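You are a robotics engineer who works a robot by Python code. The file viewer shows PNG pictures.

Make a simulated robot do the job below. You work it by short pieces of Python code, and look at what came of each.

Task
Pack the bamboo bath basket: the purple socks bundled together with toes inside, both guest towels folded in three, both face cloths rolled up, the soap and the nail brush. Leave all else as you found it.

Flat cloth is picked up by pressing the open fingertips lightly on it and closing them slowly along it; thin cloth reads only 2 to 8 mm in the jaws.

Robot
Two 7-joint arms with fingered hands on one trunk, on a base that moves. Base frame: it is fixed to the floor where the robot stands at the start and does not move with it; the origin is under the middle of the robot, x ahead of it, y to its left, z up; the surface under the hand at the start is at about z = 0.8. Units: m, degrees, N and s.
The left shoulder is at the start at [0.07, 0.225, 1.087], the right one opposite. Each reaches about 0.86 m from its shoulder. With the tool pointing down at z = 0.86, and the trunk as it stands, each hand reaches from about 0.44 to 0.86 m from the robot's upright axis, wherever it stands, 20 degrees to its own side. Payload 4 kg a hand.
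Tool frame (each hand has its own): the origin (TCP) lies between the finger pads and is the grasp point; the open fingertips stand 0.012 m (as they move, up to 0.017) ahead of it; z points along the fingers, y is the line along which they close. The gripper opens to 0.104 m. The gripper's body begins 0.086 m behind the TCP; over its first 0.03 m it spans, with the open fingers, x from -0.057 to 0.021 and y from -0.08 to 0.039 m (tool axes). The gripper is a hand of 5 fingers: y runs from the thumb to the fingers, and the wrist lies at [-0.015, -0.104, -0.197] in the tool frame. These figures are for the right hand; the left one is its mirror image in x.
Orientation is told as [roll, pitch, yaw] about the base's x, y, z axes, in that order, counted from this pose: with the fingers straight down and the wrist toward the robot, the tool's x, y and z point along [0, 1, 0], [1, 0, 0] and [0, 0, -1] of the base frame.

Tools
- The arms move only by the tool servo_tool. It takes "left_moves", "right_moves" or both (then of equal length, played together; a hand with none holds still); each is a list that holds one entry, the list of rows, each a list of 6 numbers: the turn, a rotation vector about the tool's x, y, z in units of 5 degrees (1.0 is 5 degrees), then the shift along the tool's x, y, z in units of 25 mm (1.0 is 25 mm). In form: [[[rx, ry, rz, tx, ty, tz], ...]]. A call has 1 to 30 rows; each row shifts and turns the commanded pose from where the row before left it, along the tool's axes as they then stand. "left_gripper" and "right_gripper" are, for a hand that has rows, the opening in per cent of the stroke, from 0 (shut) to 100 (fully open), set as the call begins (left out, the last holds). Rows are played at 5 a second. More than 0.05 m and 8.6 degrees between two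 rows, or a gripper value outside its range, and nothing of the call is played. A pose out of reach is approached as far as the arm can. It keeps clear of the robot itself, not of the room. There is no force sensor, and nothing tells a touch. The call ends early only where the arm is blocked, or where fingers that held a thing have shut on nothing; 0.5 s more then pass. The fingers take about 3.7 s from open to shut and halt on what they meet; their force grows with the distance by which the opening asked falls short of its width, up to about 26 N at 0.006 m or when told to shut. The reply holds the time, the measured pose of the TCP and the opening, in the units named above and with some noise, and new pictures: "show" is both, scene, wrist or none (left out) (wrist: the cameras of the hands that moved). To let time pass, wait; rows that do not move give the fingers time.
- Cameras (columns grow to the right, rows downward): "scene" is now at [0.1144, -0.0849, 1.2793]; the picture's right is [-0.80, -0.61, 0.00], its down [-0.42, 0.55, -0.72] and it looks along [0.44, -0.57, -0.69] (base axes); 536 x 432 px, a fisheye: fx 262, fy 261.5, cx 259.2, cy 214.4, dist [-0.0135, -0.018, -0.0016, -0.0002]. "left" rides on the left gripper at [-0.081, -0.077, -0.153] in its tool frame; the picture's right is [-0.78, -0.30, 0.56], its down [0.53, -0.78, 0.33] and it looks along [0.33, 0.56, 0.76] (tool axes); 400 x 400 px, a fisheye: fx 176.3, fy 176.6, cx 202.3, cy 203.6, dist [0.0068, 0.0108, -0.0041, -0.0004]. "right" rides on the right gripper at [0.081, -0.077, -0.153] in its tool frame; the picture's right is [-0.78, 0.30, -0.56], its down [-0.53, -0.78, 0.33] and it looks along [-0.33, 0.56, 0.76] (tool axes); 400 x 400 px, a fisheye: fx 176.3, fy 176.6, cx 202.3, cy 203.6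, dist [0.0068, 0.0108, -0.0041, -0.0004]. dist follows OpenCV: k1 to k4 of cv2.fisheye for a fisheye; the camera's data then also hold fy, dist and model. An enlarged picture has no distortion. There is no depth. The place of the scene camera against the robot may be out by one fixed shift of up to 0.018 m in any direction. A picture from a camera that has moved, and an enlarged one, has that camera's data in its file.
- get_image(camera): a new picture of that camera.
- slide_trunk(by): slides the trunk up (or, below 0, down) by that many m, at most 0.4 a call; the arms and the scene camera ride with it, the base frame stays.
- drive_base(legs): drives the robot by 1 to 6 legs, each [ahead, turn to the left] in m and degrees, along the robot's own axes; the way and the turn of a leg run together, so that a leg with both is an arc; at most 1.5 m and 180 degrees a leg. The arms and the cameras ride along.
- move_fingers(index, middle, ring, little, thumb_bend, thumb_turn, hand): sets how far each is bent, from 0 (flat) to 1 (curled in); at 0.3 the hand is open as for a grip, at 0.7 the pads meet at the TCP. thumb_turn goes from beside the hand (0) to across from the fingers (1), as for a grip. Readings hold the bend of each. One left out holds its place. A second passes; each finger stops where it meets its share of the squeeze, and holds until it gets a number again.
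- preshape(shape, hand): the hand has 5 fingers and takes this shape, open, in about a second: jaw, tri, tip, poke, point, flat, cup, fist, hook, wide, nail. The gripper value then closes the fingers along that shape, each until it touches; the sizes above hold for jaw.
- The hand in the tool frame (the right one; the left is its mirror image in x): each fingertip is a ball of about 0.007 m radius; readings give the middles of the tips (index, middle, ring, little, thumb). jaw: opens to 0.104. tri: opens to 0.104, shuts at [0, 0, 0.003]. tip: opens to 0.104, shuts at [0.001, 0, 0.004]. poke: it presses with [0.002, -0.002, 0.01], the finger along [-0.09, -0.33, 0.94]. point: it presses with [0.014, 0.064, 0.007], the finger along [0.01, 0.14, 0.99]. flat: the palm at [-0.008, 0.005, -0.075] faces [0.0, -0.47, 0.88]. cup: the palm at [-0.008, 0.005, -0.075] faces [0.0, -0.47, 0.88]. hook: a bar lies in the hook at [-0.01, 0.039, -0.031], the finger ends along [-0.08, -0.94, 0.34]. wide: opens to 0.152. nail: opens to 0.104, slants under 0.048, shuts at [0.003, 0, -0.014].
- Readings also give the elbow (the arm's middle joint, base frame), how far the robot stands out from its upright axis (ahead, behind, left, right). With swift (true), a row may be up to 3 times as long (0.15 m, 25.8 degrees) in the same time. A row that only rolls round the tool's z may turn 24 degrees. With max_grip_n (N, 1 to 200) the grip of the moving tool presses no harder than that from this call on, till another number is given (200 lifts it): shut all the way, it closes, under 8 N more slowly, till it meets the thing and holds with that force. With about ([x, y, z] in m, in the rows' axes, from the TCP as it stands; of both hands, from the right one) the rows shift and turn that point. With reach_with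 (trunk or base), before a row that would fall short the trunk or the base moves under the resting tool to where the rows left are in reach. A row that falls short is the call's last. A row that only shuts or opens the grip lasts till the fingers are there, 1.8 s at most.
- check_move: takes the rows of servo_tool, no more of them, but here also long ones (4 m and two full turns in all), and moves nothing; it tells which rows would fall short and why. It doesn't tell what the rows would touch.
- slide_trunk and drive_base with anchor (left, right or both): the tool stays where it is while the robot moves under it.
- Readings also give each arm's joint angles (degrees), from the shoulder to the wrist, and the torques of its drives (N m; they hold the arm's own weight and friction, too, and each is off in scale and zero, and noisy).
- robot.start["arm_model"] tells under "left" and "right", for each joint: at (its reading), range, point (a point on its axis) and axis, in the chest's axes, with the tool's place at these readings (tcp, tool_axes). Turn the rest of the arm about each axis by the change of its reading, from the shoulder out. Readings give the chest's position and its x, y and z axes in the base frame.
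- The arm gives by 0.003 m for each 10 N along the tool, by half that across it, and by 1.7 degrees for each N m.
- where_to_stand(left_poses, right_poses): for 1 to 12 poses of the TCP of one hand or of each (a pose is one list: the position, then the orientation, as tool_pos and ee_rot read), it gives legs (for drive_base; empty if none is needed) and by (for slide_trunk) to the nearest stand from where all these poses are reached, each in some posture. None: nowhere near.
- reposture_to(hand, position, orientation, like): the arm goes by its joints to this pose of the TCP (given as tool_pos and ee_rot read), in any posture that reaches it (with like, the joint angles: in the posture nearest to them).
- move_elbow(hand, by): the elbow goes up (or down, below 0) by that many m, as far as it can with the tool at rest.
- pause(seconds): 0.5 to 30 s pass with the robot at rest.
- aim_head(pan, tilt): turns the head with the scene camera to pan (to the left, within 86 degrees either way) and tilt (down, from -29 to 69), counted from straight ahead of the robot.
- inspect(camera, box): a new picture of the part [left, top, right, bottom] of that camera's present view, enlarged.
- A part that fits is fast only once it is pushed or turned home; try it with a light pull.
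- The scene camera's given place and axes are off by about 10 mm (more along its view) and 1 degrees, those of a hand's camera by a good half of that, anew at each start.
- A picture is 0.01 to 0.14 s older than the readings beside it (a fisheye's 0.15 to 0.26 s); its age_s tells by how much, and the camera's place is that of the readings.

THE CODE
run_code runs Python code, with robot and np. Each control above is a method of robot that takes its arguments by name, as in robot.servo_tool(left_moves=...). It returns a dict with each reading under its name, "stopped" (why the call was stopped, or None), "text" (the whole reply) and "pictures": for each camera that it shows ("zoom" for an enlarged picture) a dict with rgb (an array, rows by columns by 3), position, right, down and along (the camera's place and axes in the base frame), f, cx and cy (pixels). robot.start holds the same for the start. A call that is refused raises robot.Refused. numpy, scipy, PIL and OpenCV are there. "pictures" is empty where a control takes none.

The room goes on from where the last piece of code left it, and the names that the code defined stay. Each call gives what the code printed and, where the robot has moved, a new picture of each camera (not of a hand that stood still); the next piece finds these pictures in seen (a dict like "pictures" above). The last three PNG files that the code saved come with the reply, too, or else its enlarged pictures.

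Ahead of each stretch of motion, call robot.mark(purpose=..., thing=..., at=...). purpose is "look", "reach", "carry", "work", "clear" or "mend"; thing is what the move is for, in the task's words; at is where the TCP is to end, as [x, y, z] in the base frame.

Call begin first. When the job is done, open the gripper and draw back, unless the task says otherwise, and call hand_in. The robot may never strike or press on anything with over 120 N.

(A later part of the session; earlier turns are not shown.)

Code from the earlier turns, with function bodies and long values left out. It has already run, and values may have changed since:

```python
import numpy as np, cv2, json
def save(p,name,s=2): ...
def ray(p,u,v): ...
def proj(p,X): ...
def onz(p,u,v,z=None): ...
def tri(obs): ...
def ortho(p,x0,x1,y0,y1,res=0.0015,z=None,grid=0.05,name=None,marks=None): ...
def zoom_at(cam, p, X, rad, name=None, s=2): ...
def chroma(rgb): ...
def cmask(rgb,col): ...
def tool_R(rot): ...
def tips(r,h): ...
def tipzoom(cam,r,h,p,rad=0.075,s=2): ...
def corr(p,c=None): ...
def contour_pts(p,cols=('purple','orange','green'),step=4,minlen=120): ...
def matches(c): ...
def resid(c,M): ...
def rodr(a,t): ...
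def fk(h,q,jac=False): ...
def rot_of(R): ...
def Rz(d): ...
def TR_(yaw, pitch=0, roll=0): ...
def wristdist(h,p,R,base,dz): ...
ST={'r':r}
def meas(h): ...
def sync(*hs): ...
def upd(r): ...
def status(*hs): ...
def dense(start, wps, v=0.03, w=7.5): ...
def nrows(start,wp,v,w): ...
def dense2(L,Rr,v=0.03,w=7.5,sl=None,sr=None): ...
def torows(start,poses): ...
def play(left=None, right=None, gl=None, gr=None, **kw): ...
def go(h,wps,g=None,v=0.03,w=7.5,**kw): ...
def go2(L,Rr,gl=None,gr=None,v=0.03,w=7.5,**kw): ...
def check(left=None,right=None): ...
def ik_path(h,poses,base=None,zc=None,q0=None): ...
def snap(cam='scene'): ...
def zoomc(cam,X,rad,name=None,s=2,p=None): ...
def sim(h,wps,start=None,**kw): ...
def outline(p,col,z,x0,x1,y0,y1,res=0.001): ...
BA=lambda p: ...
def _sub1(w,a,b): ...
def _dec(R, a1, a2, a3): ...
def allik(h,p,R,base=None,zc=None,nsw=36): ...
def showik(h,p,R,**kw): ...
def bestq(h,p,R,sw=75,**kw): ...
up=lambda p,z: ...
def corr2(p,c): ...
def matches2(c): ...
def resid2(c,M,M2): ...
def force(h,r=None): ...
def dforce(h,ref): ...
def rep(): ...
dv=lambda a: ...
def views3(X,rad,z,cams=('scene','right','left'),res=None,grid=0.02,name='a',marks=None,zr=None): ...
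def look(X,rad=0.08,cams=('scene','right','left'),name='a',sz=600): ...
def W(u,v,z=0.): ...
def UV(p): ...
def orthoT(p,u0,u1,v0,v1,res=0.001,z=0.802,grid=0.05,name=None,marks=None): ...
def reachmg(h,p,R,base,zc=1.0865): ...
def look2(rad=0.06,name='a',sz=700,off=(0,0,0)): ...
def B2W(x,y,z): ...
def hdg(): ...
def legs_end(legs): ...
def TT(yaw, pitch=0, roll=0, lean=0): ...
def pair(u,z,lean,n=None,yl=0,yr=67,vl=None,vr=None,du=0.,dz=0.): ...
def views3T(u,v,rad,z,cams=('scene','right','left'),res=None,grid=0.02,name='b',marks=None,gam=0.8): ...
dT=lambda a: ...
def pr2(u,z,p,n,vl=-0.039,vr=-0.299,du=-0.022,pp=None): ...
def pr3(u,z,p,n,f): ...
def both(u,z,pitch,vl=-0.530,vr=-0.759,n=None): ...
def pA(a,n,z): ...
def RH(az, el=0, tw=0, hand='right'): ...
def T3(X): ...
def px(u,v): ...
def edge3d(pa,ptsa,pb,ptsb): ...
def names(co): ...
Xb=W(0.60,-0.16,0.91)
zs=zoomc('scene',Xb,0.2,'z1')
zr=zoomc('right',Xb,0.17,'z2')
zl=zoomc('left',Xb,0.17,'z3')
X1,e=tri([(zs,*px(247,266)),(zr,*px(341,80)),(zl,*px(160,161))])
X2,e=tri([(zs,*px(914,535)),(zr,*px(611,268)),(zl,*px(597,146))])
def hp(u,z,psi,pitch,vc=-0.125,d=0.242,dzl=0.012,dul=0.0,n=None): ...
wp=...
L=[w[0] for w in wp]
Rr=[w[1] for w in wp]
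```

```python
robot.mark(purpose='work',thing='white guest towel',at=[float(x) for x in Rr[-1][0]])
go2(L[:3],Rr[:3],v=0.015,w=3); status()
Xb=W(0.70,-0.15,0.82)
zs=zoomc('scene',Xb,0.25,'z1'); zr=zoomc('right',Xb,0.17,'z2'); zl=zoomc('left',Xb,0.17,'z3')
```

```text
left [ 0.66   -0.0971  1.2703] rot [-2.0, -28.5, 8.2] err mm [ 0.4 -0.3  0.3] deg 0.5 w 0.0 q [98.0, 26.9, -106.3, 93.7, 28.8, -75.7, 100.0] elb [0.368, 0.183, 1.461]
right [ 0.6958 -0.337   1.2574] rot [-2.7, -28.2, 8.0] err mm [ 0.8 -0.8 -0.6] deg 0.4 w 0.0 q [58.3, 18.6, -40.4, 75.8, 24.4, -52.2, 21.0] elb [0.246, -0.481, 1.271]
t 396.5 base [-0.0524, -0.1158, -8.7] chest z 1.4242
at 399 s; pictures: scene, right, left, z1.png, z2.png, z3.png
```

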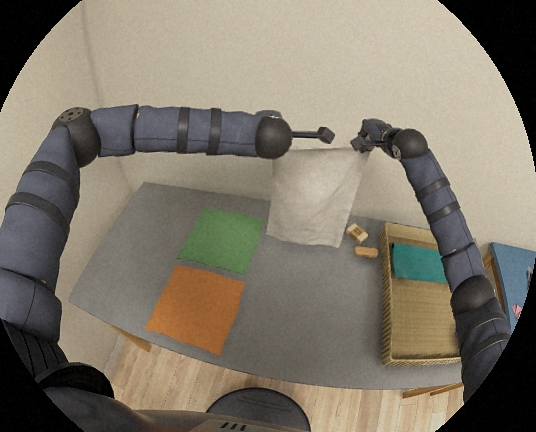

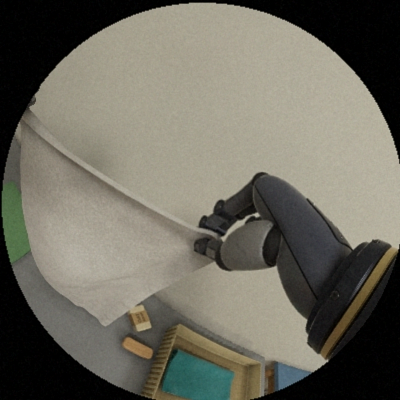

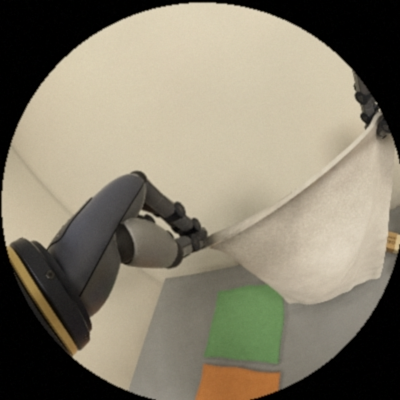

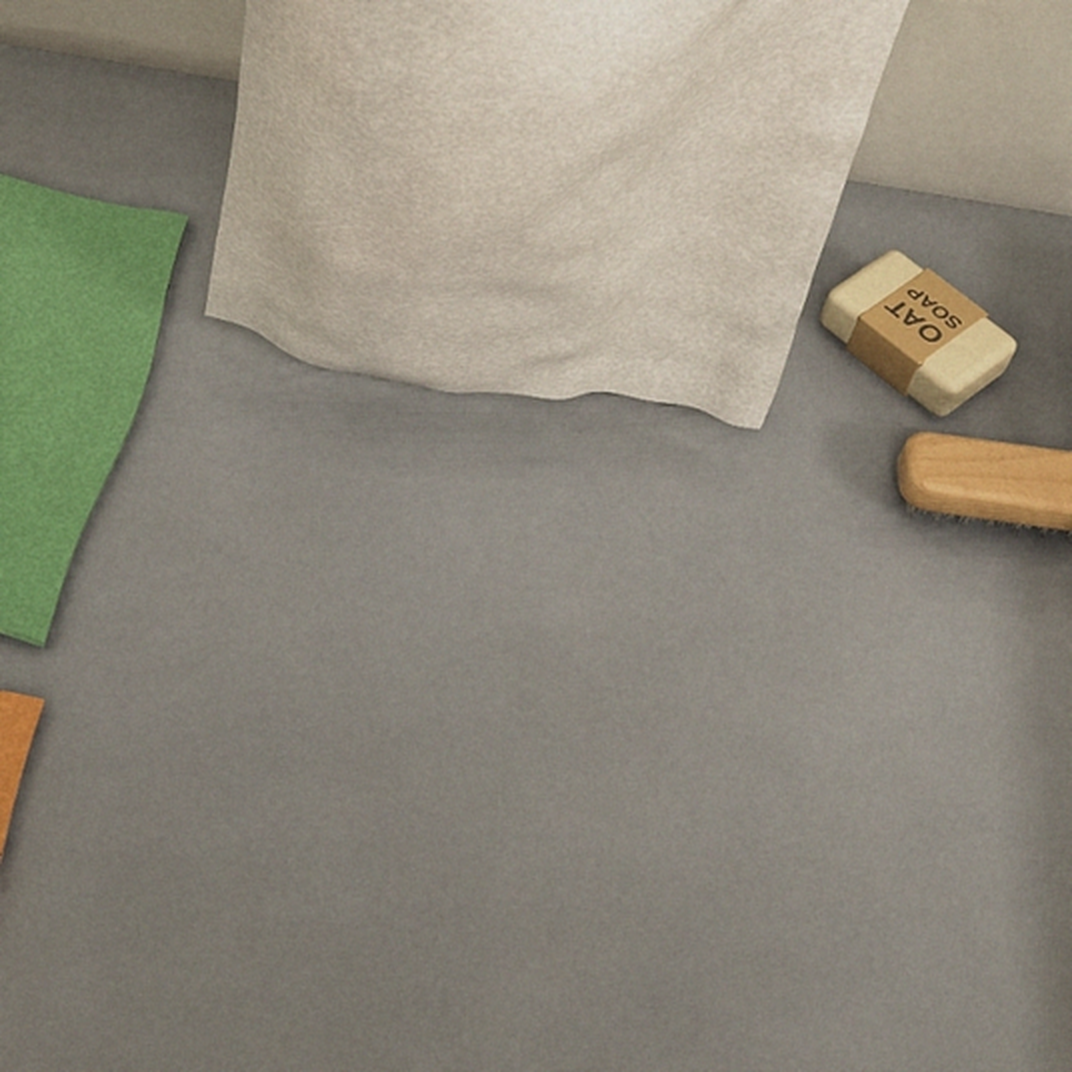

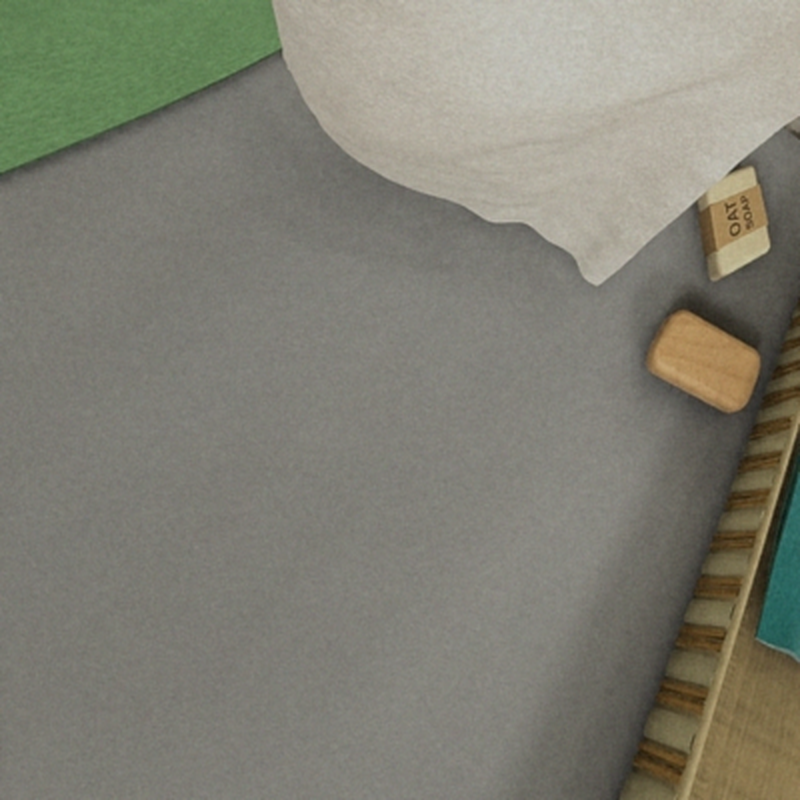

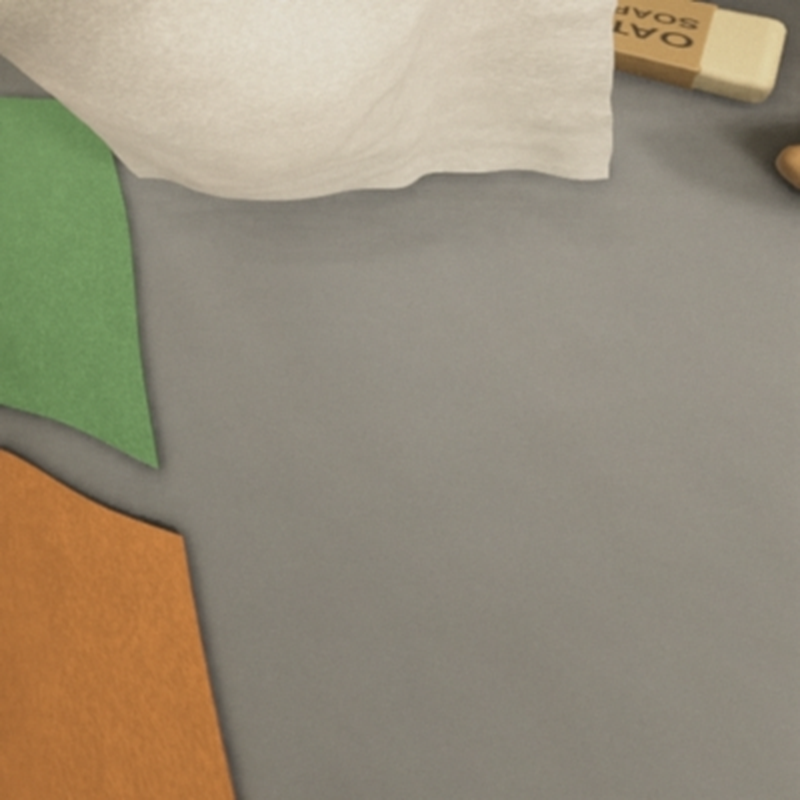

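```python
X1,e=tri([(zs,*px(206,315)),(zr,*px(284,60)),(zl,*px(138,177))]); print('left',T3(X1),e)
X2,e=tri([(zs,*px(760,429)),(zr,*px(597,286)),(zl,*px(609,178))]); print('right',T3(X2),e)
go2(L[3:],Rr[3:],v=0.018,w=3); status()
ps=snap('scene'); orthoT(ps,0.25,0.85,-0.42,0.12,res=0.0007,z=0.805,grid=0.05,name='o1')
orthoT(snap('right'),0.25,0.85,-0.42,0.12,res=0.0007,z=0.805,grid=0.05,name='o2')
orthoT(snap('left'),0.25,0.85,-0.42,0.12,res=0.0007,z=0.805,grid=0.05,name='o3')
```

```text
left [0.727  0.0101 0.8438] [array([-0. , -0.5]), array([1. , 0.3]), array([-0.4,  0.4])]
right [ 0.7255 -0.2671  0.8336] [array([1.7, 0.3]), array([ 0.1, -2.5]), array([2.5, 2.1])]
left [ 0.407  -0.0577  1.0061] rot [-2.1, -14.1, -7.7] err mm [ 1.1  0.5 -0.9] deg 0.2 w 0.0 q [72.1, 37.0, -125.5, 121.6, -2.6, -78.9, 119.9] elb [0.332, 0.242, 1.329]
right [ 0.3746 -0.2973  0.9949] rot [-3.1, -14.2, -7.9] err mm [ 0.7  0.8 -0.1] deg 0.4 w 0.0 q [5.4, 28.4, -48.0, 118.3, -20.5, -71.3, 56.9] elb [0.004, -0.497, 1.129]
t 404.5 base [-0.0524, -0.1158, -8.7] chest z 1.424
at 405 s; pictures: scene, right, left, o1.png, o2.png, o3.png
```

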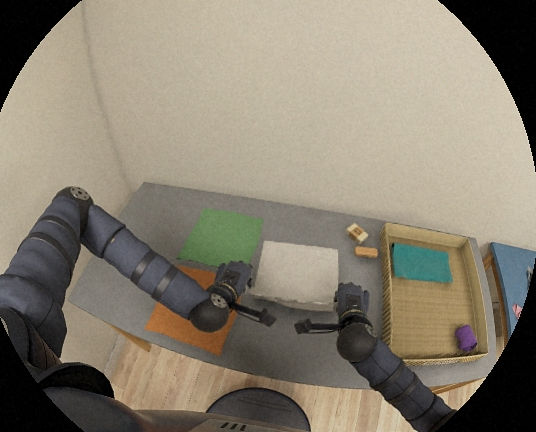

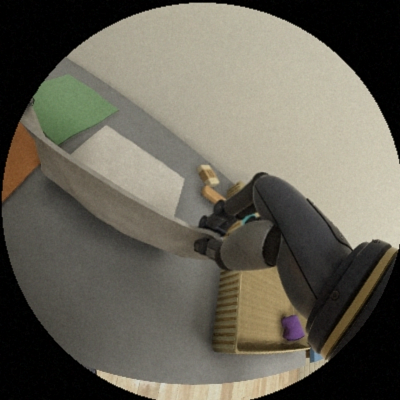

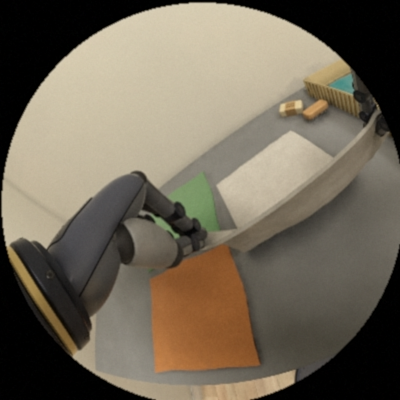

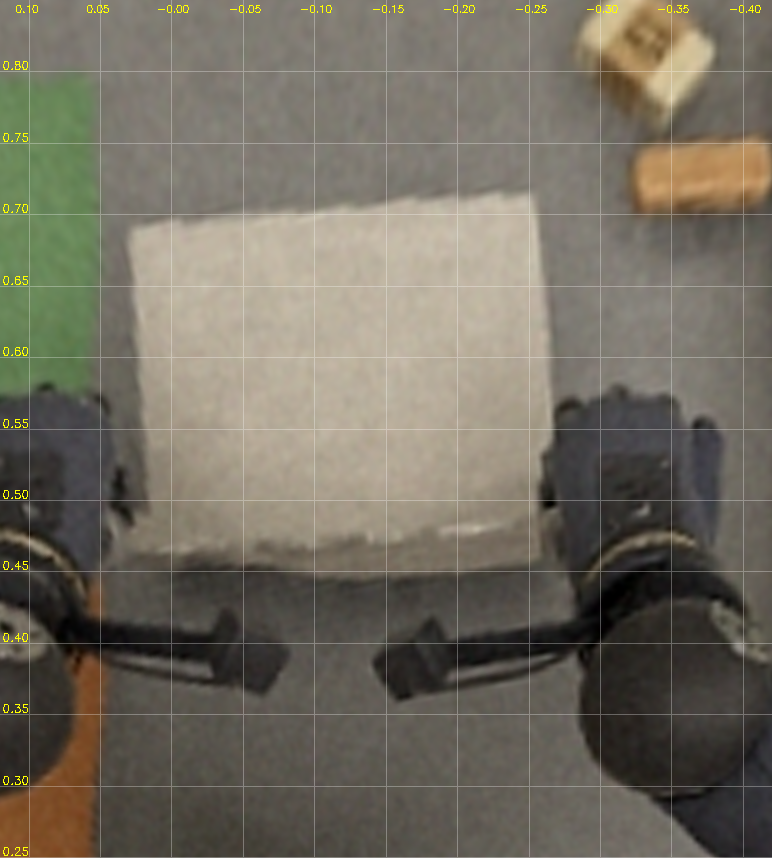

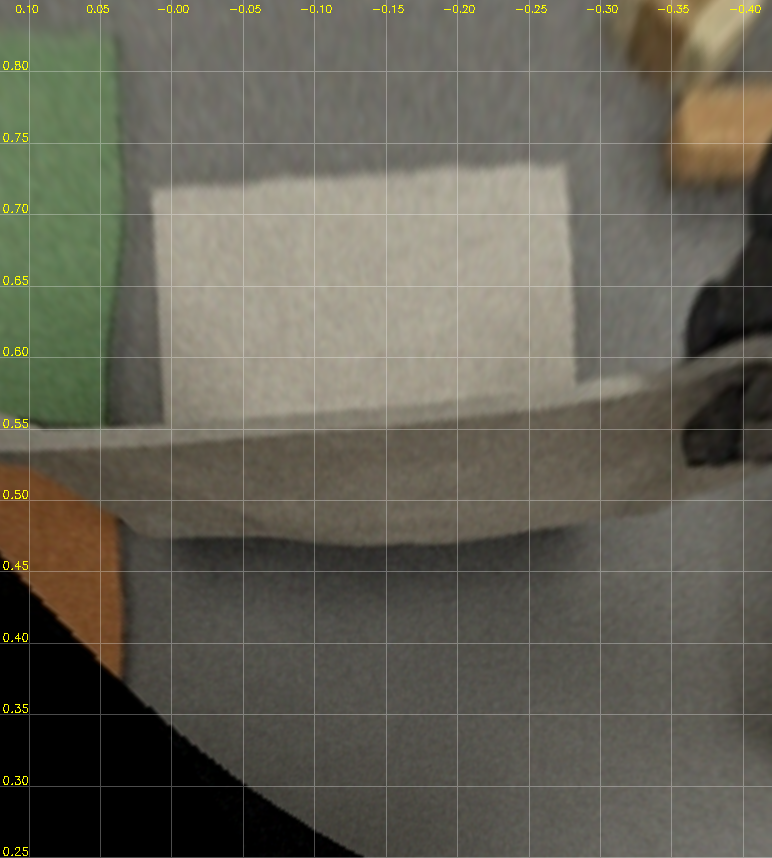

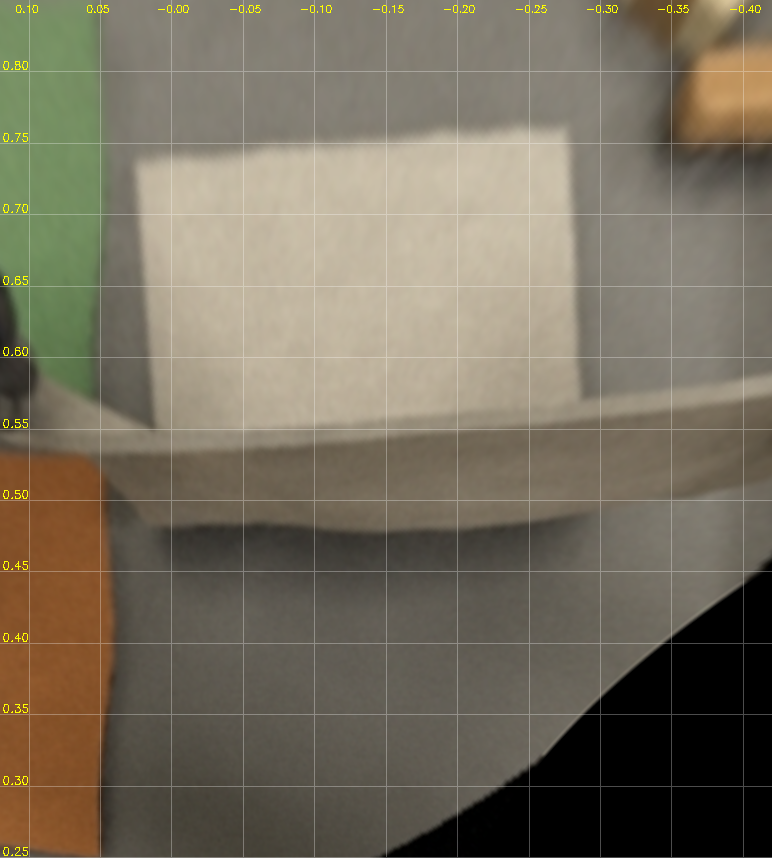

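```python
pS=ps; pRr=snap('right'); pLl=snap('left')
def o2w(i,j,u1=0.85,v1=0.12,res=0.0007,z=0.805): return W(u1-j*res,v1-i*res,z)
def trio(lst,**kw):
    return tri([(p,*proj(p,o2w(i,j,**kw))) for p,i,j in lst])
for nm,l in (('farL',[(pS,129,228),(pRr,151,191),(pLl,135,162)]),('farR',[(pS,535,193),(pRr,567,164),(pLl,568,127)])):
    X,e=trio(l); print(nm,T3(X),e)
    X,e=trio(l[1:]); print('  hands',T3(X),e)
    X,e=trio(l[:2]); print('  s+r',T3(X),e)
```

```text
farL [0.6802 0.0131 0.835 ] [array([ 3.8, -1.8]), array([-3.4, -3.5]), array([2.2, 3. ])]
  hands [0.7764 0.0366 0.767 ] [array([ 1.3, -1.4]), array([0.8, 1.5])]
  s+r [0.6934 0.0183 0.8138] [array([ 3.2, -1.4]), array([-4.5, -0.2])]
farR [ 0.68   -0.2502  0.8535] [array([ 1.4, -0.1]), array([-1.3, -4.3]), array([3.2, 1.6])]
  hands [ 0.7898 -0.2914  0.7748] [array([ 1.4, -1.7]), array([1.2, 1.9])]
  s+r [ 0.6846 -0.2546  0.8429] [array([1.9, 0.8]), array([-2., -2.])]
at 405 s; pictures: none, as the robot has not moved
```

```python
PSI=3.8; FC=W(0.7255,-0.128,0)
def fp(s,z,pitch,dzl=0.0,dsl=0.0,d=0.243,lat=0.016,n=None,rl=-2,rr=-3):
    c=FC-s*dT(PSI)+lat*dT(90+PSI); c=up(c,z); sv=dT(90+PSI)*d/2
    l=(c+sv+np.array([0,0,dzl])+dsl*dT(PSI),TT(PSI,pitch,rl)); r=(c-sv,TT(PSI,pitch,rr))
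    if n: l=l+(n,); r=r+(n,)
    return l,r
wp=[fp(0.308,0.972,-10,0.011),fp(0.308,0.958,-8,0.011),fp(0.292,0.939,-4,0.010,0.003),fp(0.238,0.898,4,0.007,0.007),fp(0.193,0.854,9,0.004,0.010),fp(0.169,0.829,12,0.0,0.012)]
L=[w[0] for w in wp]; Rr=[w[1] for w in wp]
check(L,Rr)
robot.mark(purpose='work',thing='white guest towel',at=[float(x) for x in Rr[-1][0]])
go2(L,Rr,v=0.015,w=3); status()
zoomc('scene',W(0.56,-0.13,0.81),0.24,'z1')
look2(0.12,'a',off=(0,0,0))
```

```text
every row is in reach
left fingertips at the last pose, as now bent (base frame): [[0.558, -0.08, 0.825], [0.564, -0.064, 0.823], [0.558, -0.046, 0.828], [0.563, -0.031, 0.839], [0.553, -0.074, 0.827]]
right fingertips at the last pose, as now bent (base frame): [[0.532, -0.311, 0.823], [0.529, -0.326, 0.824], [0.526, -0.344, 0.829], [0.53, -0.36, 0.843], [0.521, -0.316, 0.827]]
left [ 0.5573 -0.0744  0.8296] rot [-1.8, 11.7, -3.9] err mm [2.6 0.8 0.6] deg 0.4 w 0.0 q [61.8, 12.1, -120.3, 46.6, 57.8, -30.7, 74.2] elb [0.339, 0.107, 1.261]
right [ 0.5266 -0.3168  0.8294] rot [-2.9, 11.9, -4.0] err mm [0.  0.1 0.4] deg 0.3 w 0.0 q [37.8, 5.4, -48.3, 41.3, 17.3, -47.4, 29.4] elb [0.193, -0.396, 1.171]
t 409.7 base [-0.0524, -0.1158, -8.7] chest z 1.4238
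at 410 s; pictures: scene, right, left, z1.png, a.png
```

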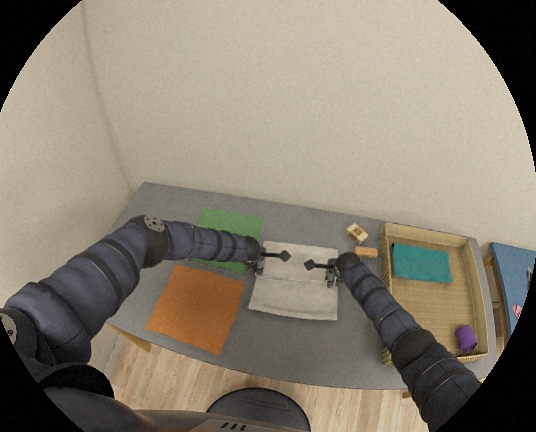

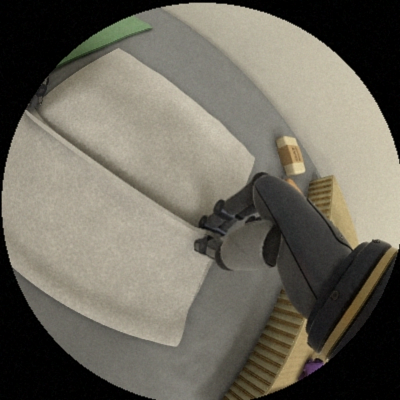

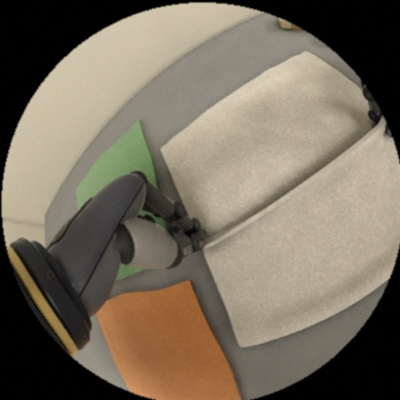

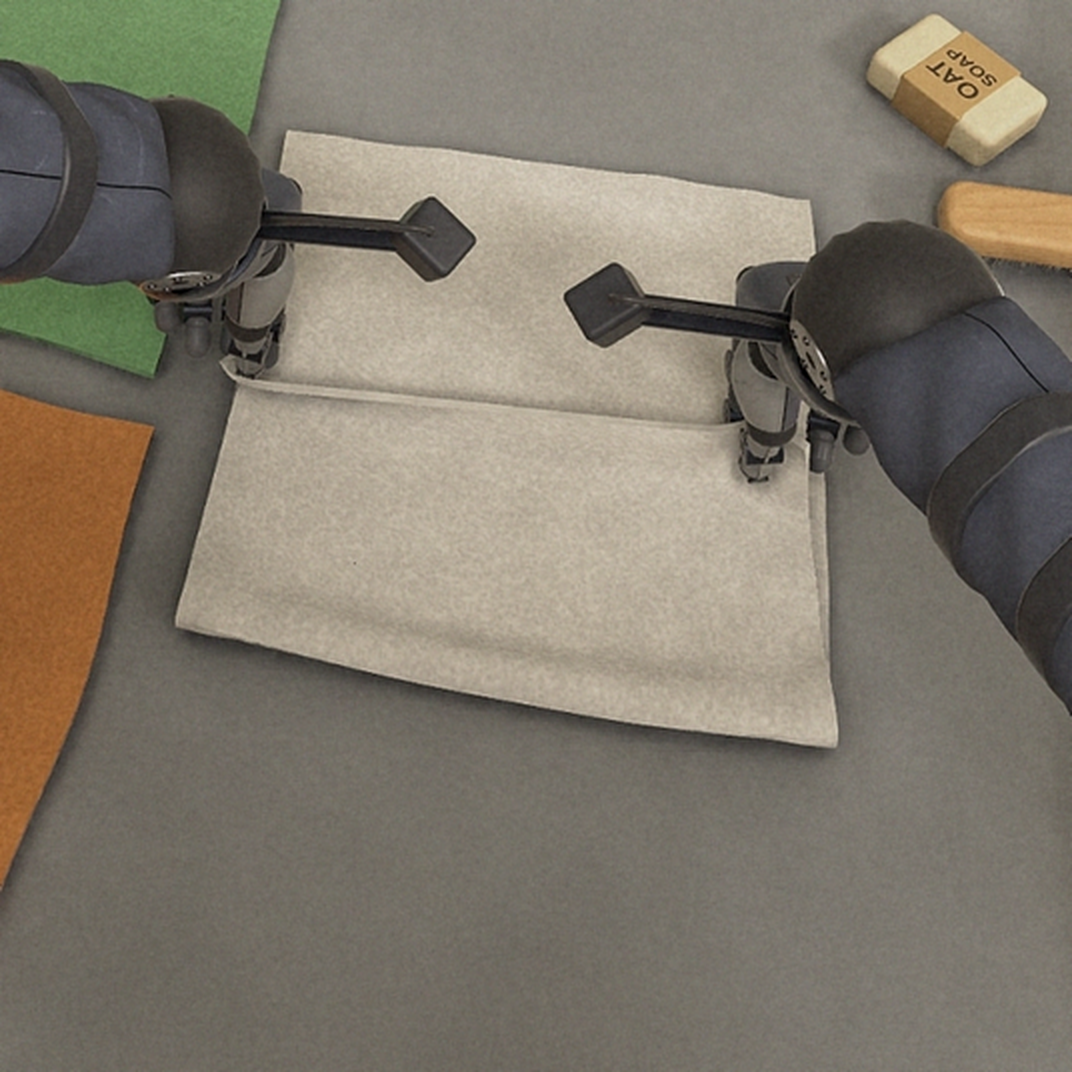

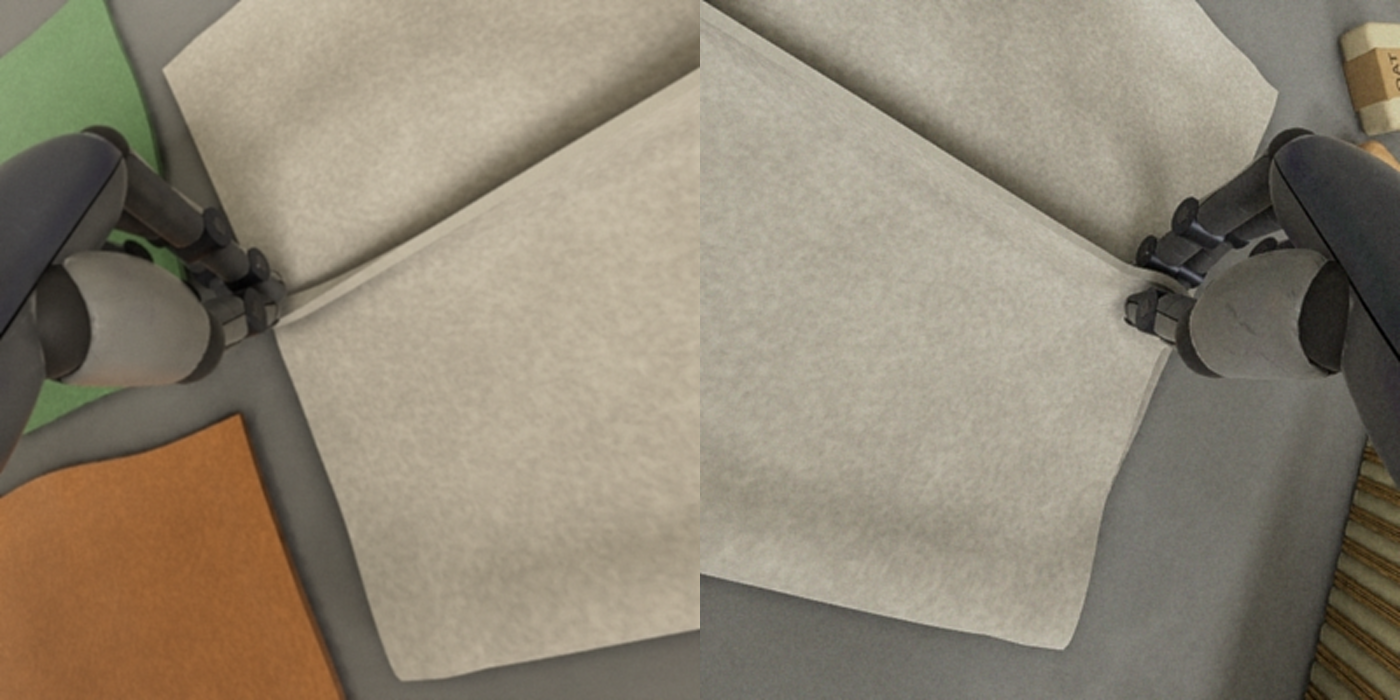

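```python
for c,n in (('right','o2'),('left','o3'),('scene','o1')):
    orthoT(snap(c),0.36,0.78,-0.34,0.08,res=0.0005,z=0.808,grid=0.02,name=n)
```

```text
at 410 s; pictures: o2.png, o3.png, o1.png
```

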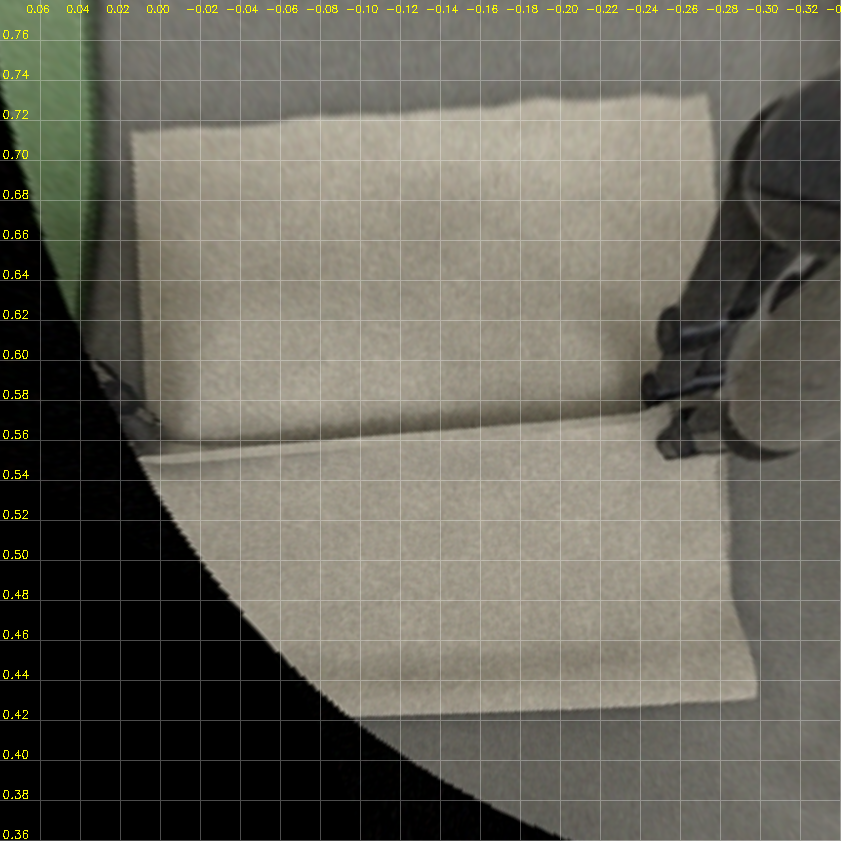

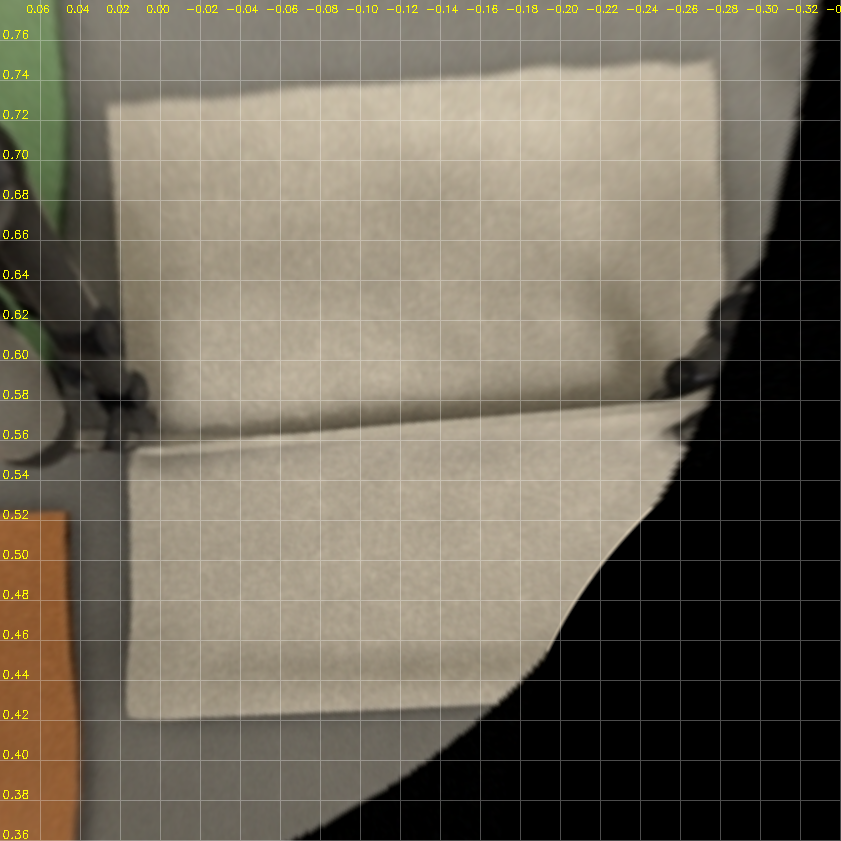

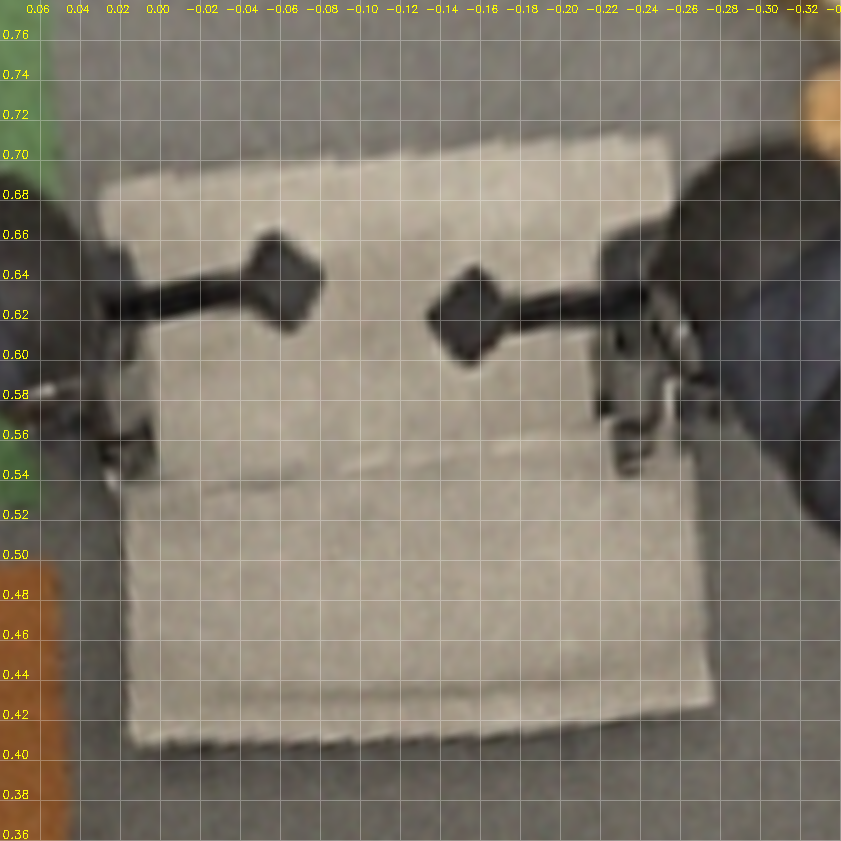

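```python
wp=[fp(0.167,0.828,11,0.0,0.012,lat=0.011,n=2)]
go2([w[0] for w in wp],[w[1] for w in wp])
robot.mark(purpose='clear',thing='white guest towel',at=[float(x) for x in fp(0.14,0.85,2)[1][0]])
wp=[fp(0.150,0.829,6,0.0,0.012,lat=0.011,n=7),fp(0.140,0.850,2,0.0,0.012,lat=0.011,n=3)]
go2([w[0] for w in wp],[w[1] for w in wp],gl=0.040,gr=0.040); status()
zoomc('scene',W(0.56,-0.13,0.81),0.24,'z1')
look2(0.09,'a',off=(0,0,-0.02))
```

```text
left [ 0.5866 -0.0808  0.85  ] rot [-1.7, 1.6, -3.9] err mm [3.3 1.3 0. ] deg 0.5 w 0.0398 q [60.9, 14.3, -115.2, 50.8, 34.1, -32.9, 90.5] elb [0.337, 0.119, 1.259]
right [ 0.5561 -0.3235  0.8504] rot [-2.7, 1.9, -4.0] err mm [0.9 0.3 0.4] deg 0.4 w 0.0402 q [36.0, 7.8, -47.8, 47.1, 9.2, -41.9, 35.8] elb [0.182, -0.408, 1.166]
t 413.0 base [-0.0524, -0.1158, -8.7] chest z 1.4238
at 413 s; pictures: scene, right, left, z1.png, a.png
```

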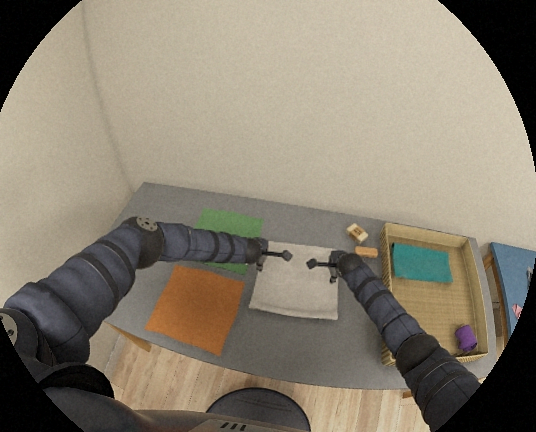

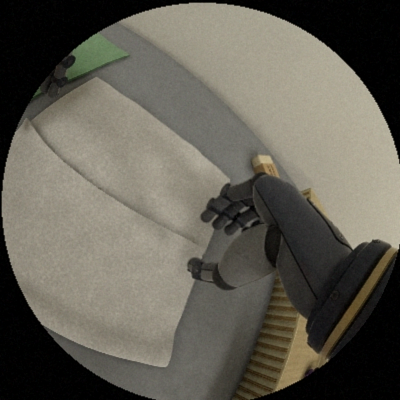

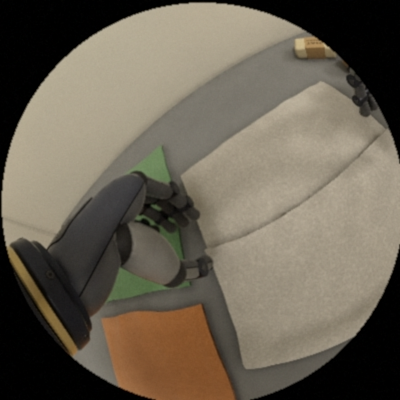

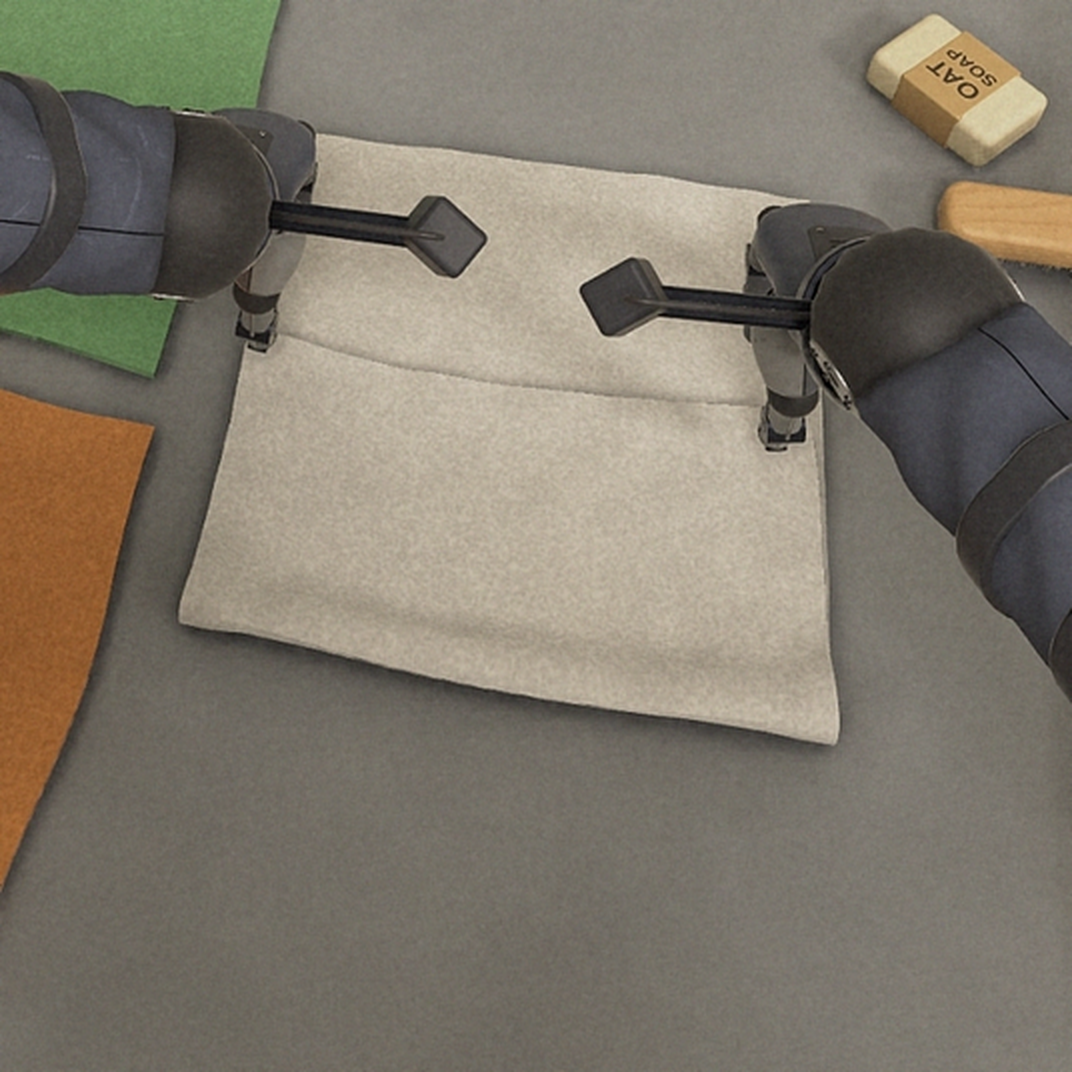

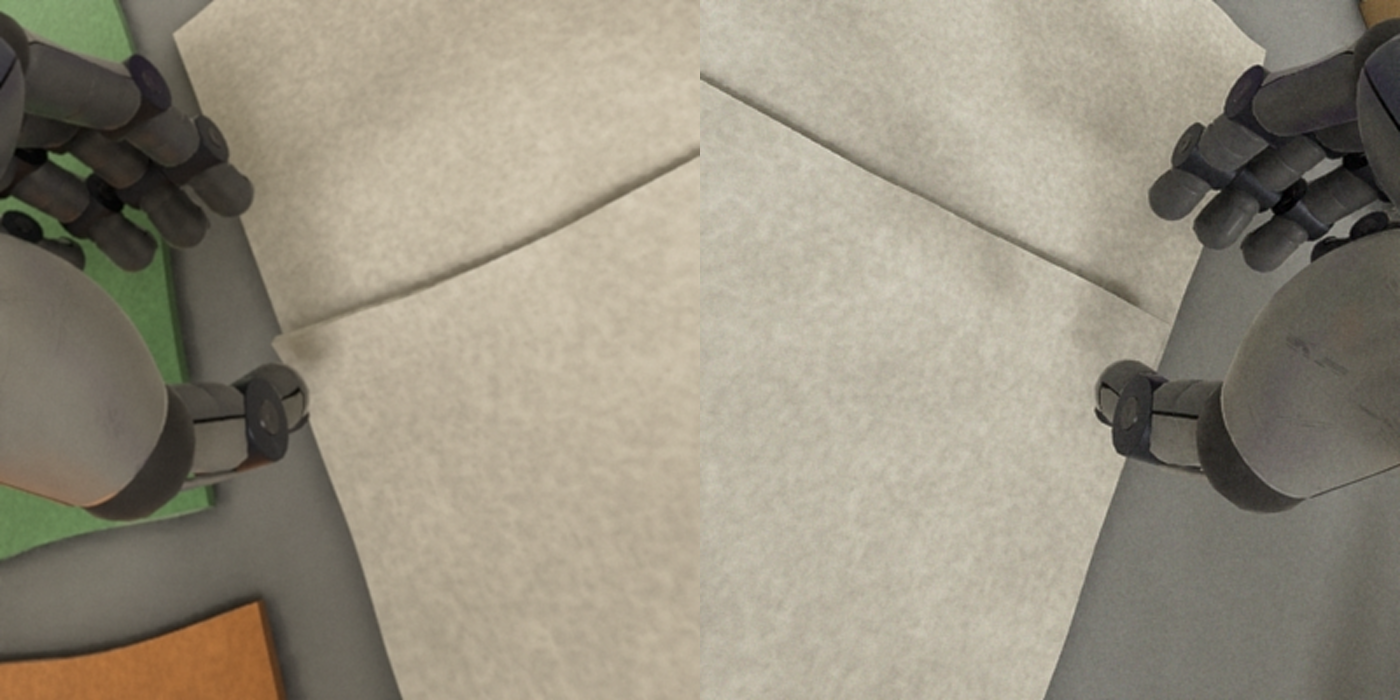

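```python
def fq(s,z,pitch,d=0.230,lat=0.0,n=None,dsl=0.0): return fp(s,z,pitch,0.0,dsl,d=d,lat=lat,n=n)
robot.mark(purpose='reach',thing='white guest towel',at=[float(x) for x in fq(0.0125,0.812,0.5)[1][0]])
r=robot.slide_trunk(by=-0.224,anchor='both'); upd(r); sync(); print(r['stopped'])
wp=[fq(0.08,0.862,0),fq(0.0125,0.835,0.5)]
go2([w[0] for w in wp],[w[1] for w in wp],gl=0.033,gr=0.033); status()
for c,n,(v0,v1) in (('right','o2',(-0.32,-0.17)),('left','o3',(-0.09,0.06))):
    orthoT(snap(c),0.65,0.78,v0,v1,res=0.0002,z=0.806,grid=0.01,name=n)
print([T3(t) for t in tips(ST['r'],'left')]); print([T3(t) for t in tips(ST['r'],'right')])
```

```text
None
left [ 0.6974 -0.1076  0.8331] rot [-2.0, 0.9, -3.5] err mm [ 0.1 -0.3 -1.9] deg 0.5 w 0.032 q [81.2, 13.7, -109.0, 49.7, 64.9, -43.3, 60.5] elb [0.377, 0.109, 1.144]
right [ 0.6816 -0.3374  0.8335] rot [-3.0, 0.6, -3.9] err mm [-0.5 -0.7 -1.5] deg 0.1 w 0.0331 q [60.4, 3.5, -43.4, 38.7, 22.8, -56.3, 21.5] elb [0.275, -0.398, 1.049]
t 418.2 base [-0.0524, -0.1158, -8.7] chest z 1.2
[array([ 0.7293, -0.0186,  0.8285]), array([ 0.7276, -0.0023,  0.8282]), array([0.7269, 0.0144, 0.8318]), array([0.7285, 0.0298, 0.8428]), array([ 0.6812, -0.0155,  0.8302])]
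[array([ 0.743 , -0.2373,  0.8282]), array([ 0.7452, -0.2544,  0.8294]), array([ 0.7459, -0.2694,  0.8354]), array([ 0.7507, -0.2849,  0.8464]), array([ 0.6958, -0.2464,  0.8315])]
at 418 s; pictures: scene, right, left, o2.png, o3.png
```

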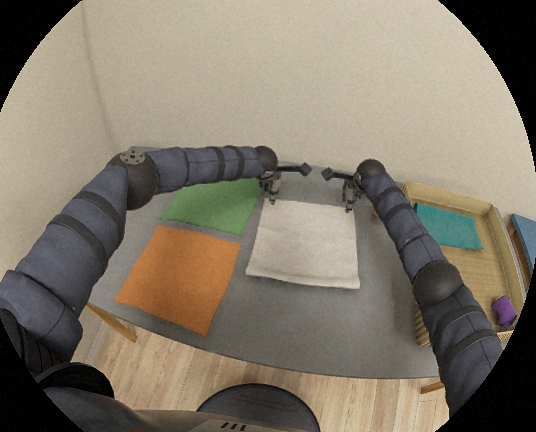

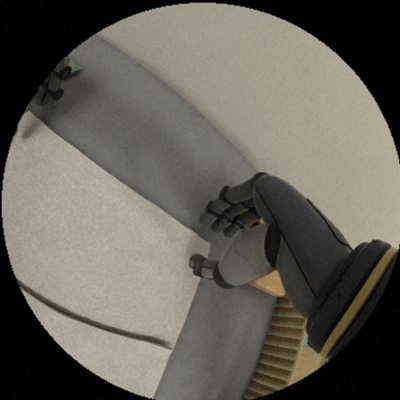

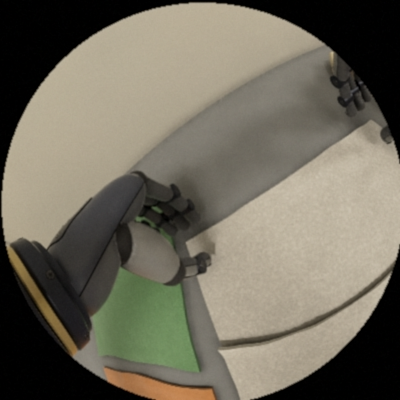

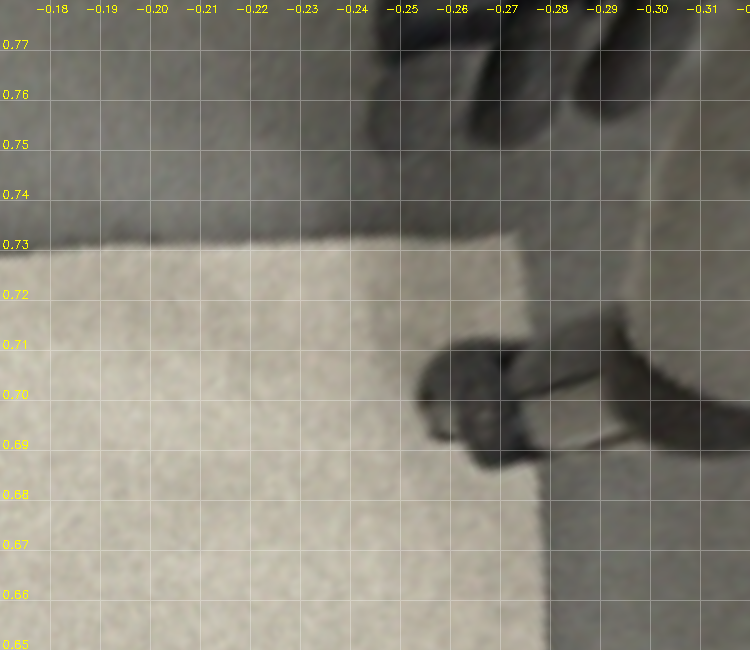

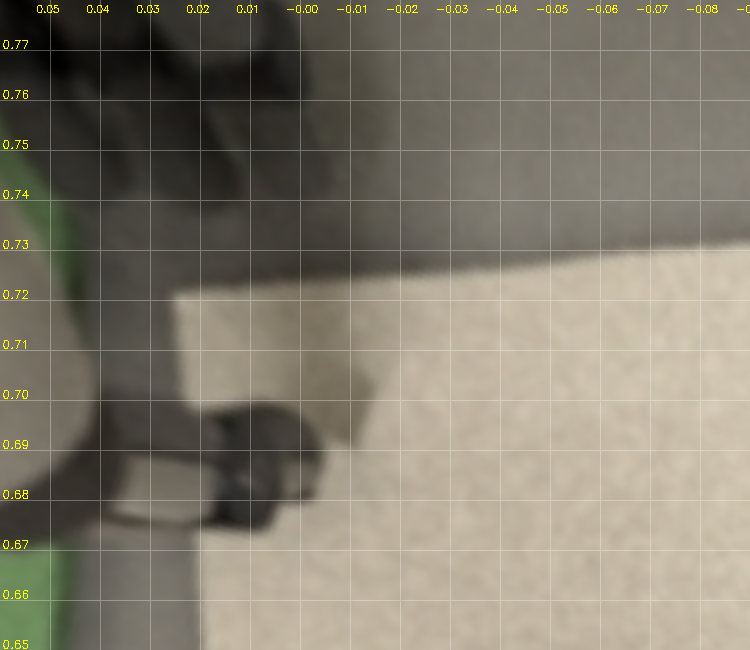

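```python
ref={h:force(h)[1] for h in ('left','right')}
def fr(s,z,pitch,n=None,dsl=0.006,d=0.235,lat=0.0025): return fp(s,z,pitch,0.0,dsl,d=d,lat=lat,n=n)
wp=[fr(0.0125,0.822,0.5,n=2),fr(0.0125,0.812,0.5,n=3)]
go2([w[0] for w in wp],[w[1] for w in wp]); rep()
look2(0.05,'a')
```

```text
left z 0.814 err [-0.4 -0.1  2. ] F [ 0.9 -0.1  3.5] tipz [0.8026 0.8022 0.8048] w 0.0328 [-2.0, 0.6, -3.5]
right z 0.8136 err [-1.1 -0.2  1.6] F [ 0.3 -0.2  2.1] tipz [0.8013 0.8025 0.8045] w 0.0331 [-3.0, 0.4, -3.9]
at 420 s; pictures: scene, right, left, a.png
```

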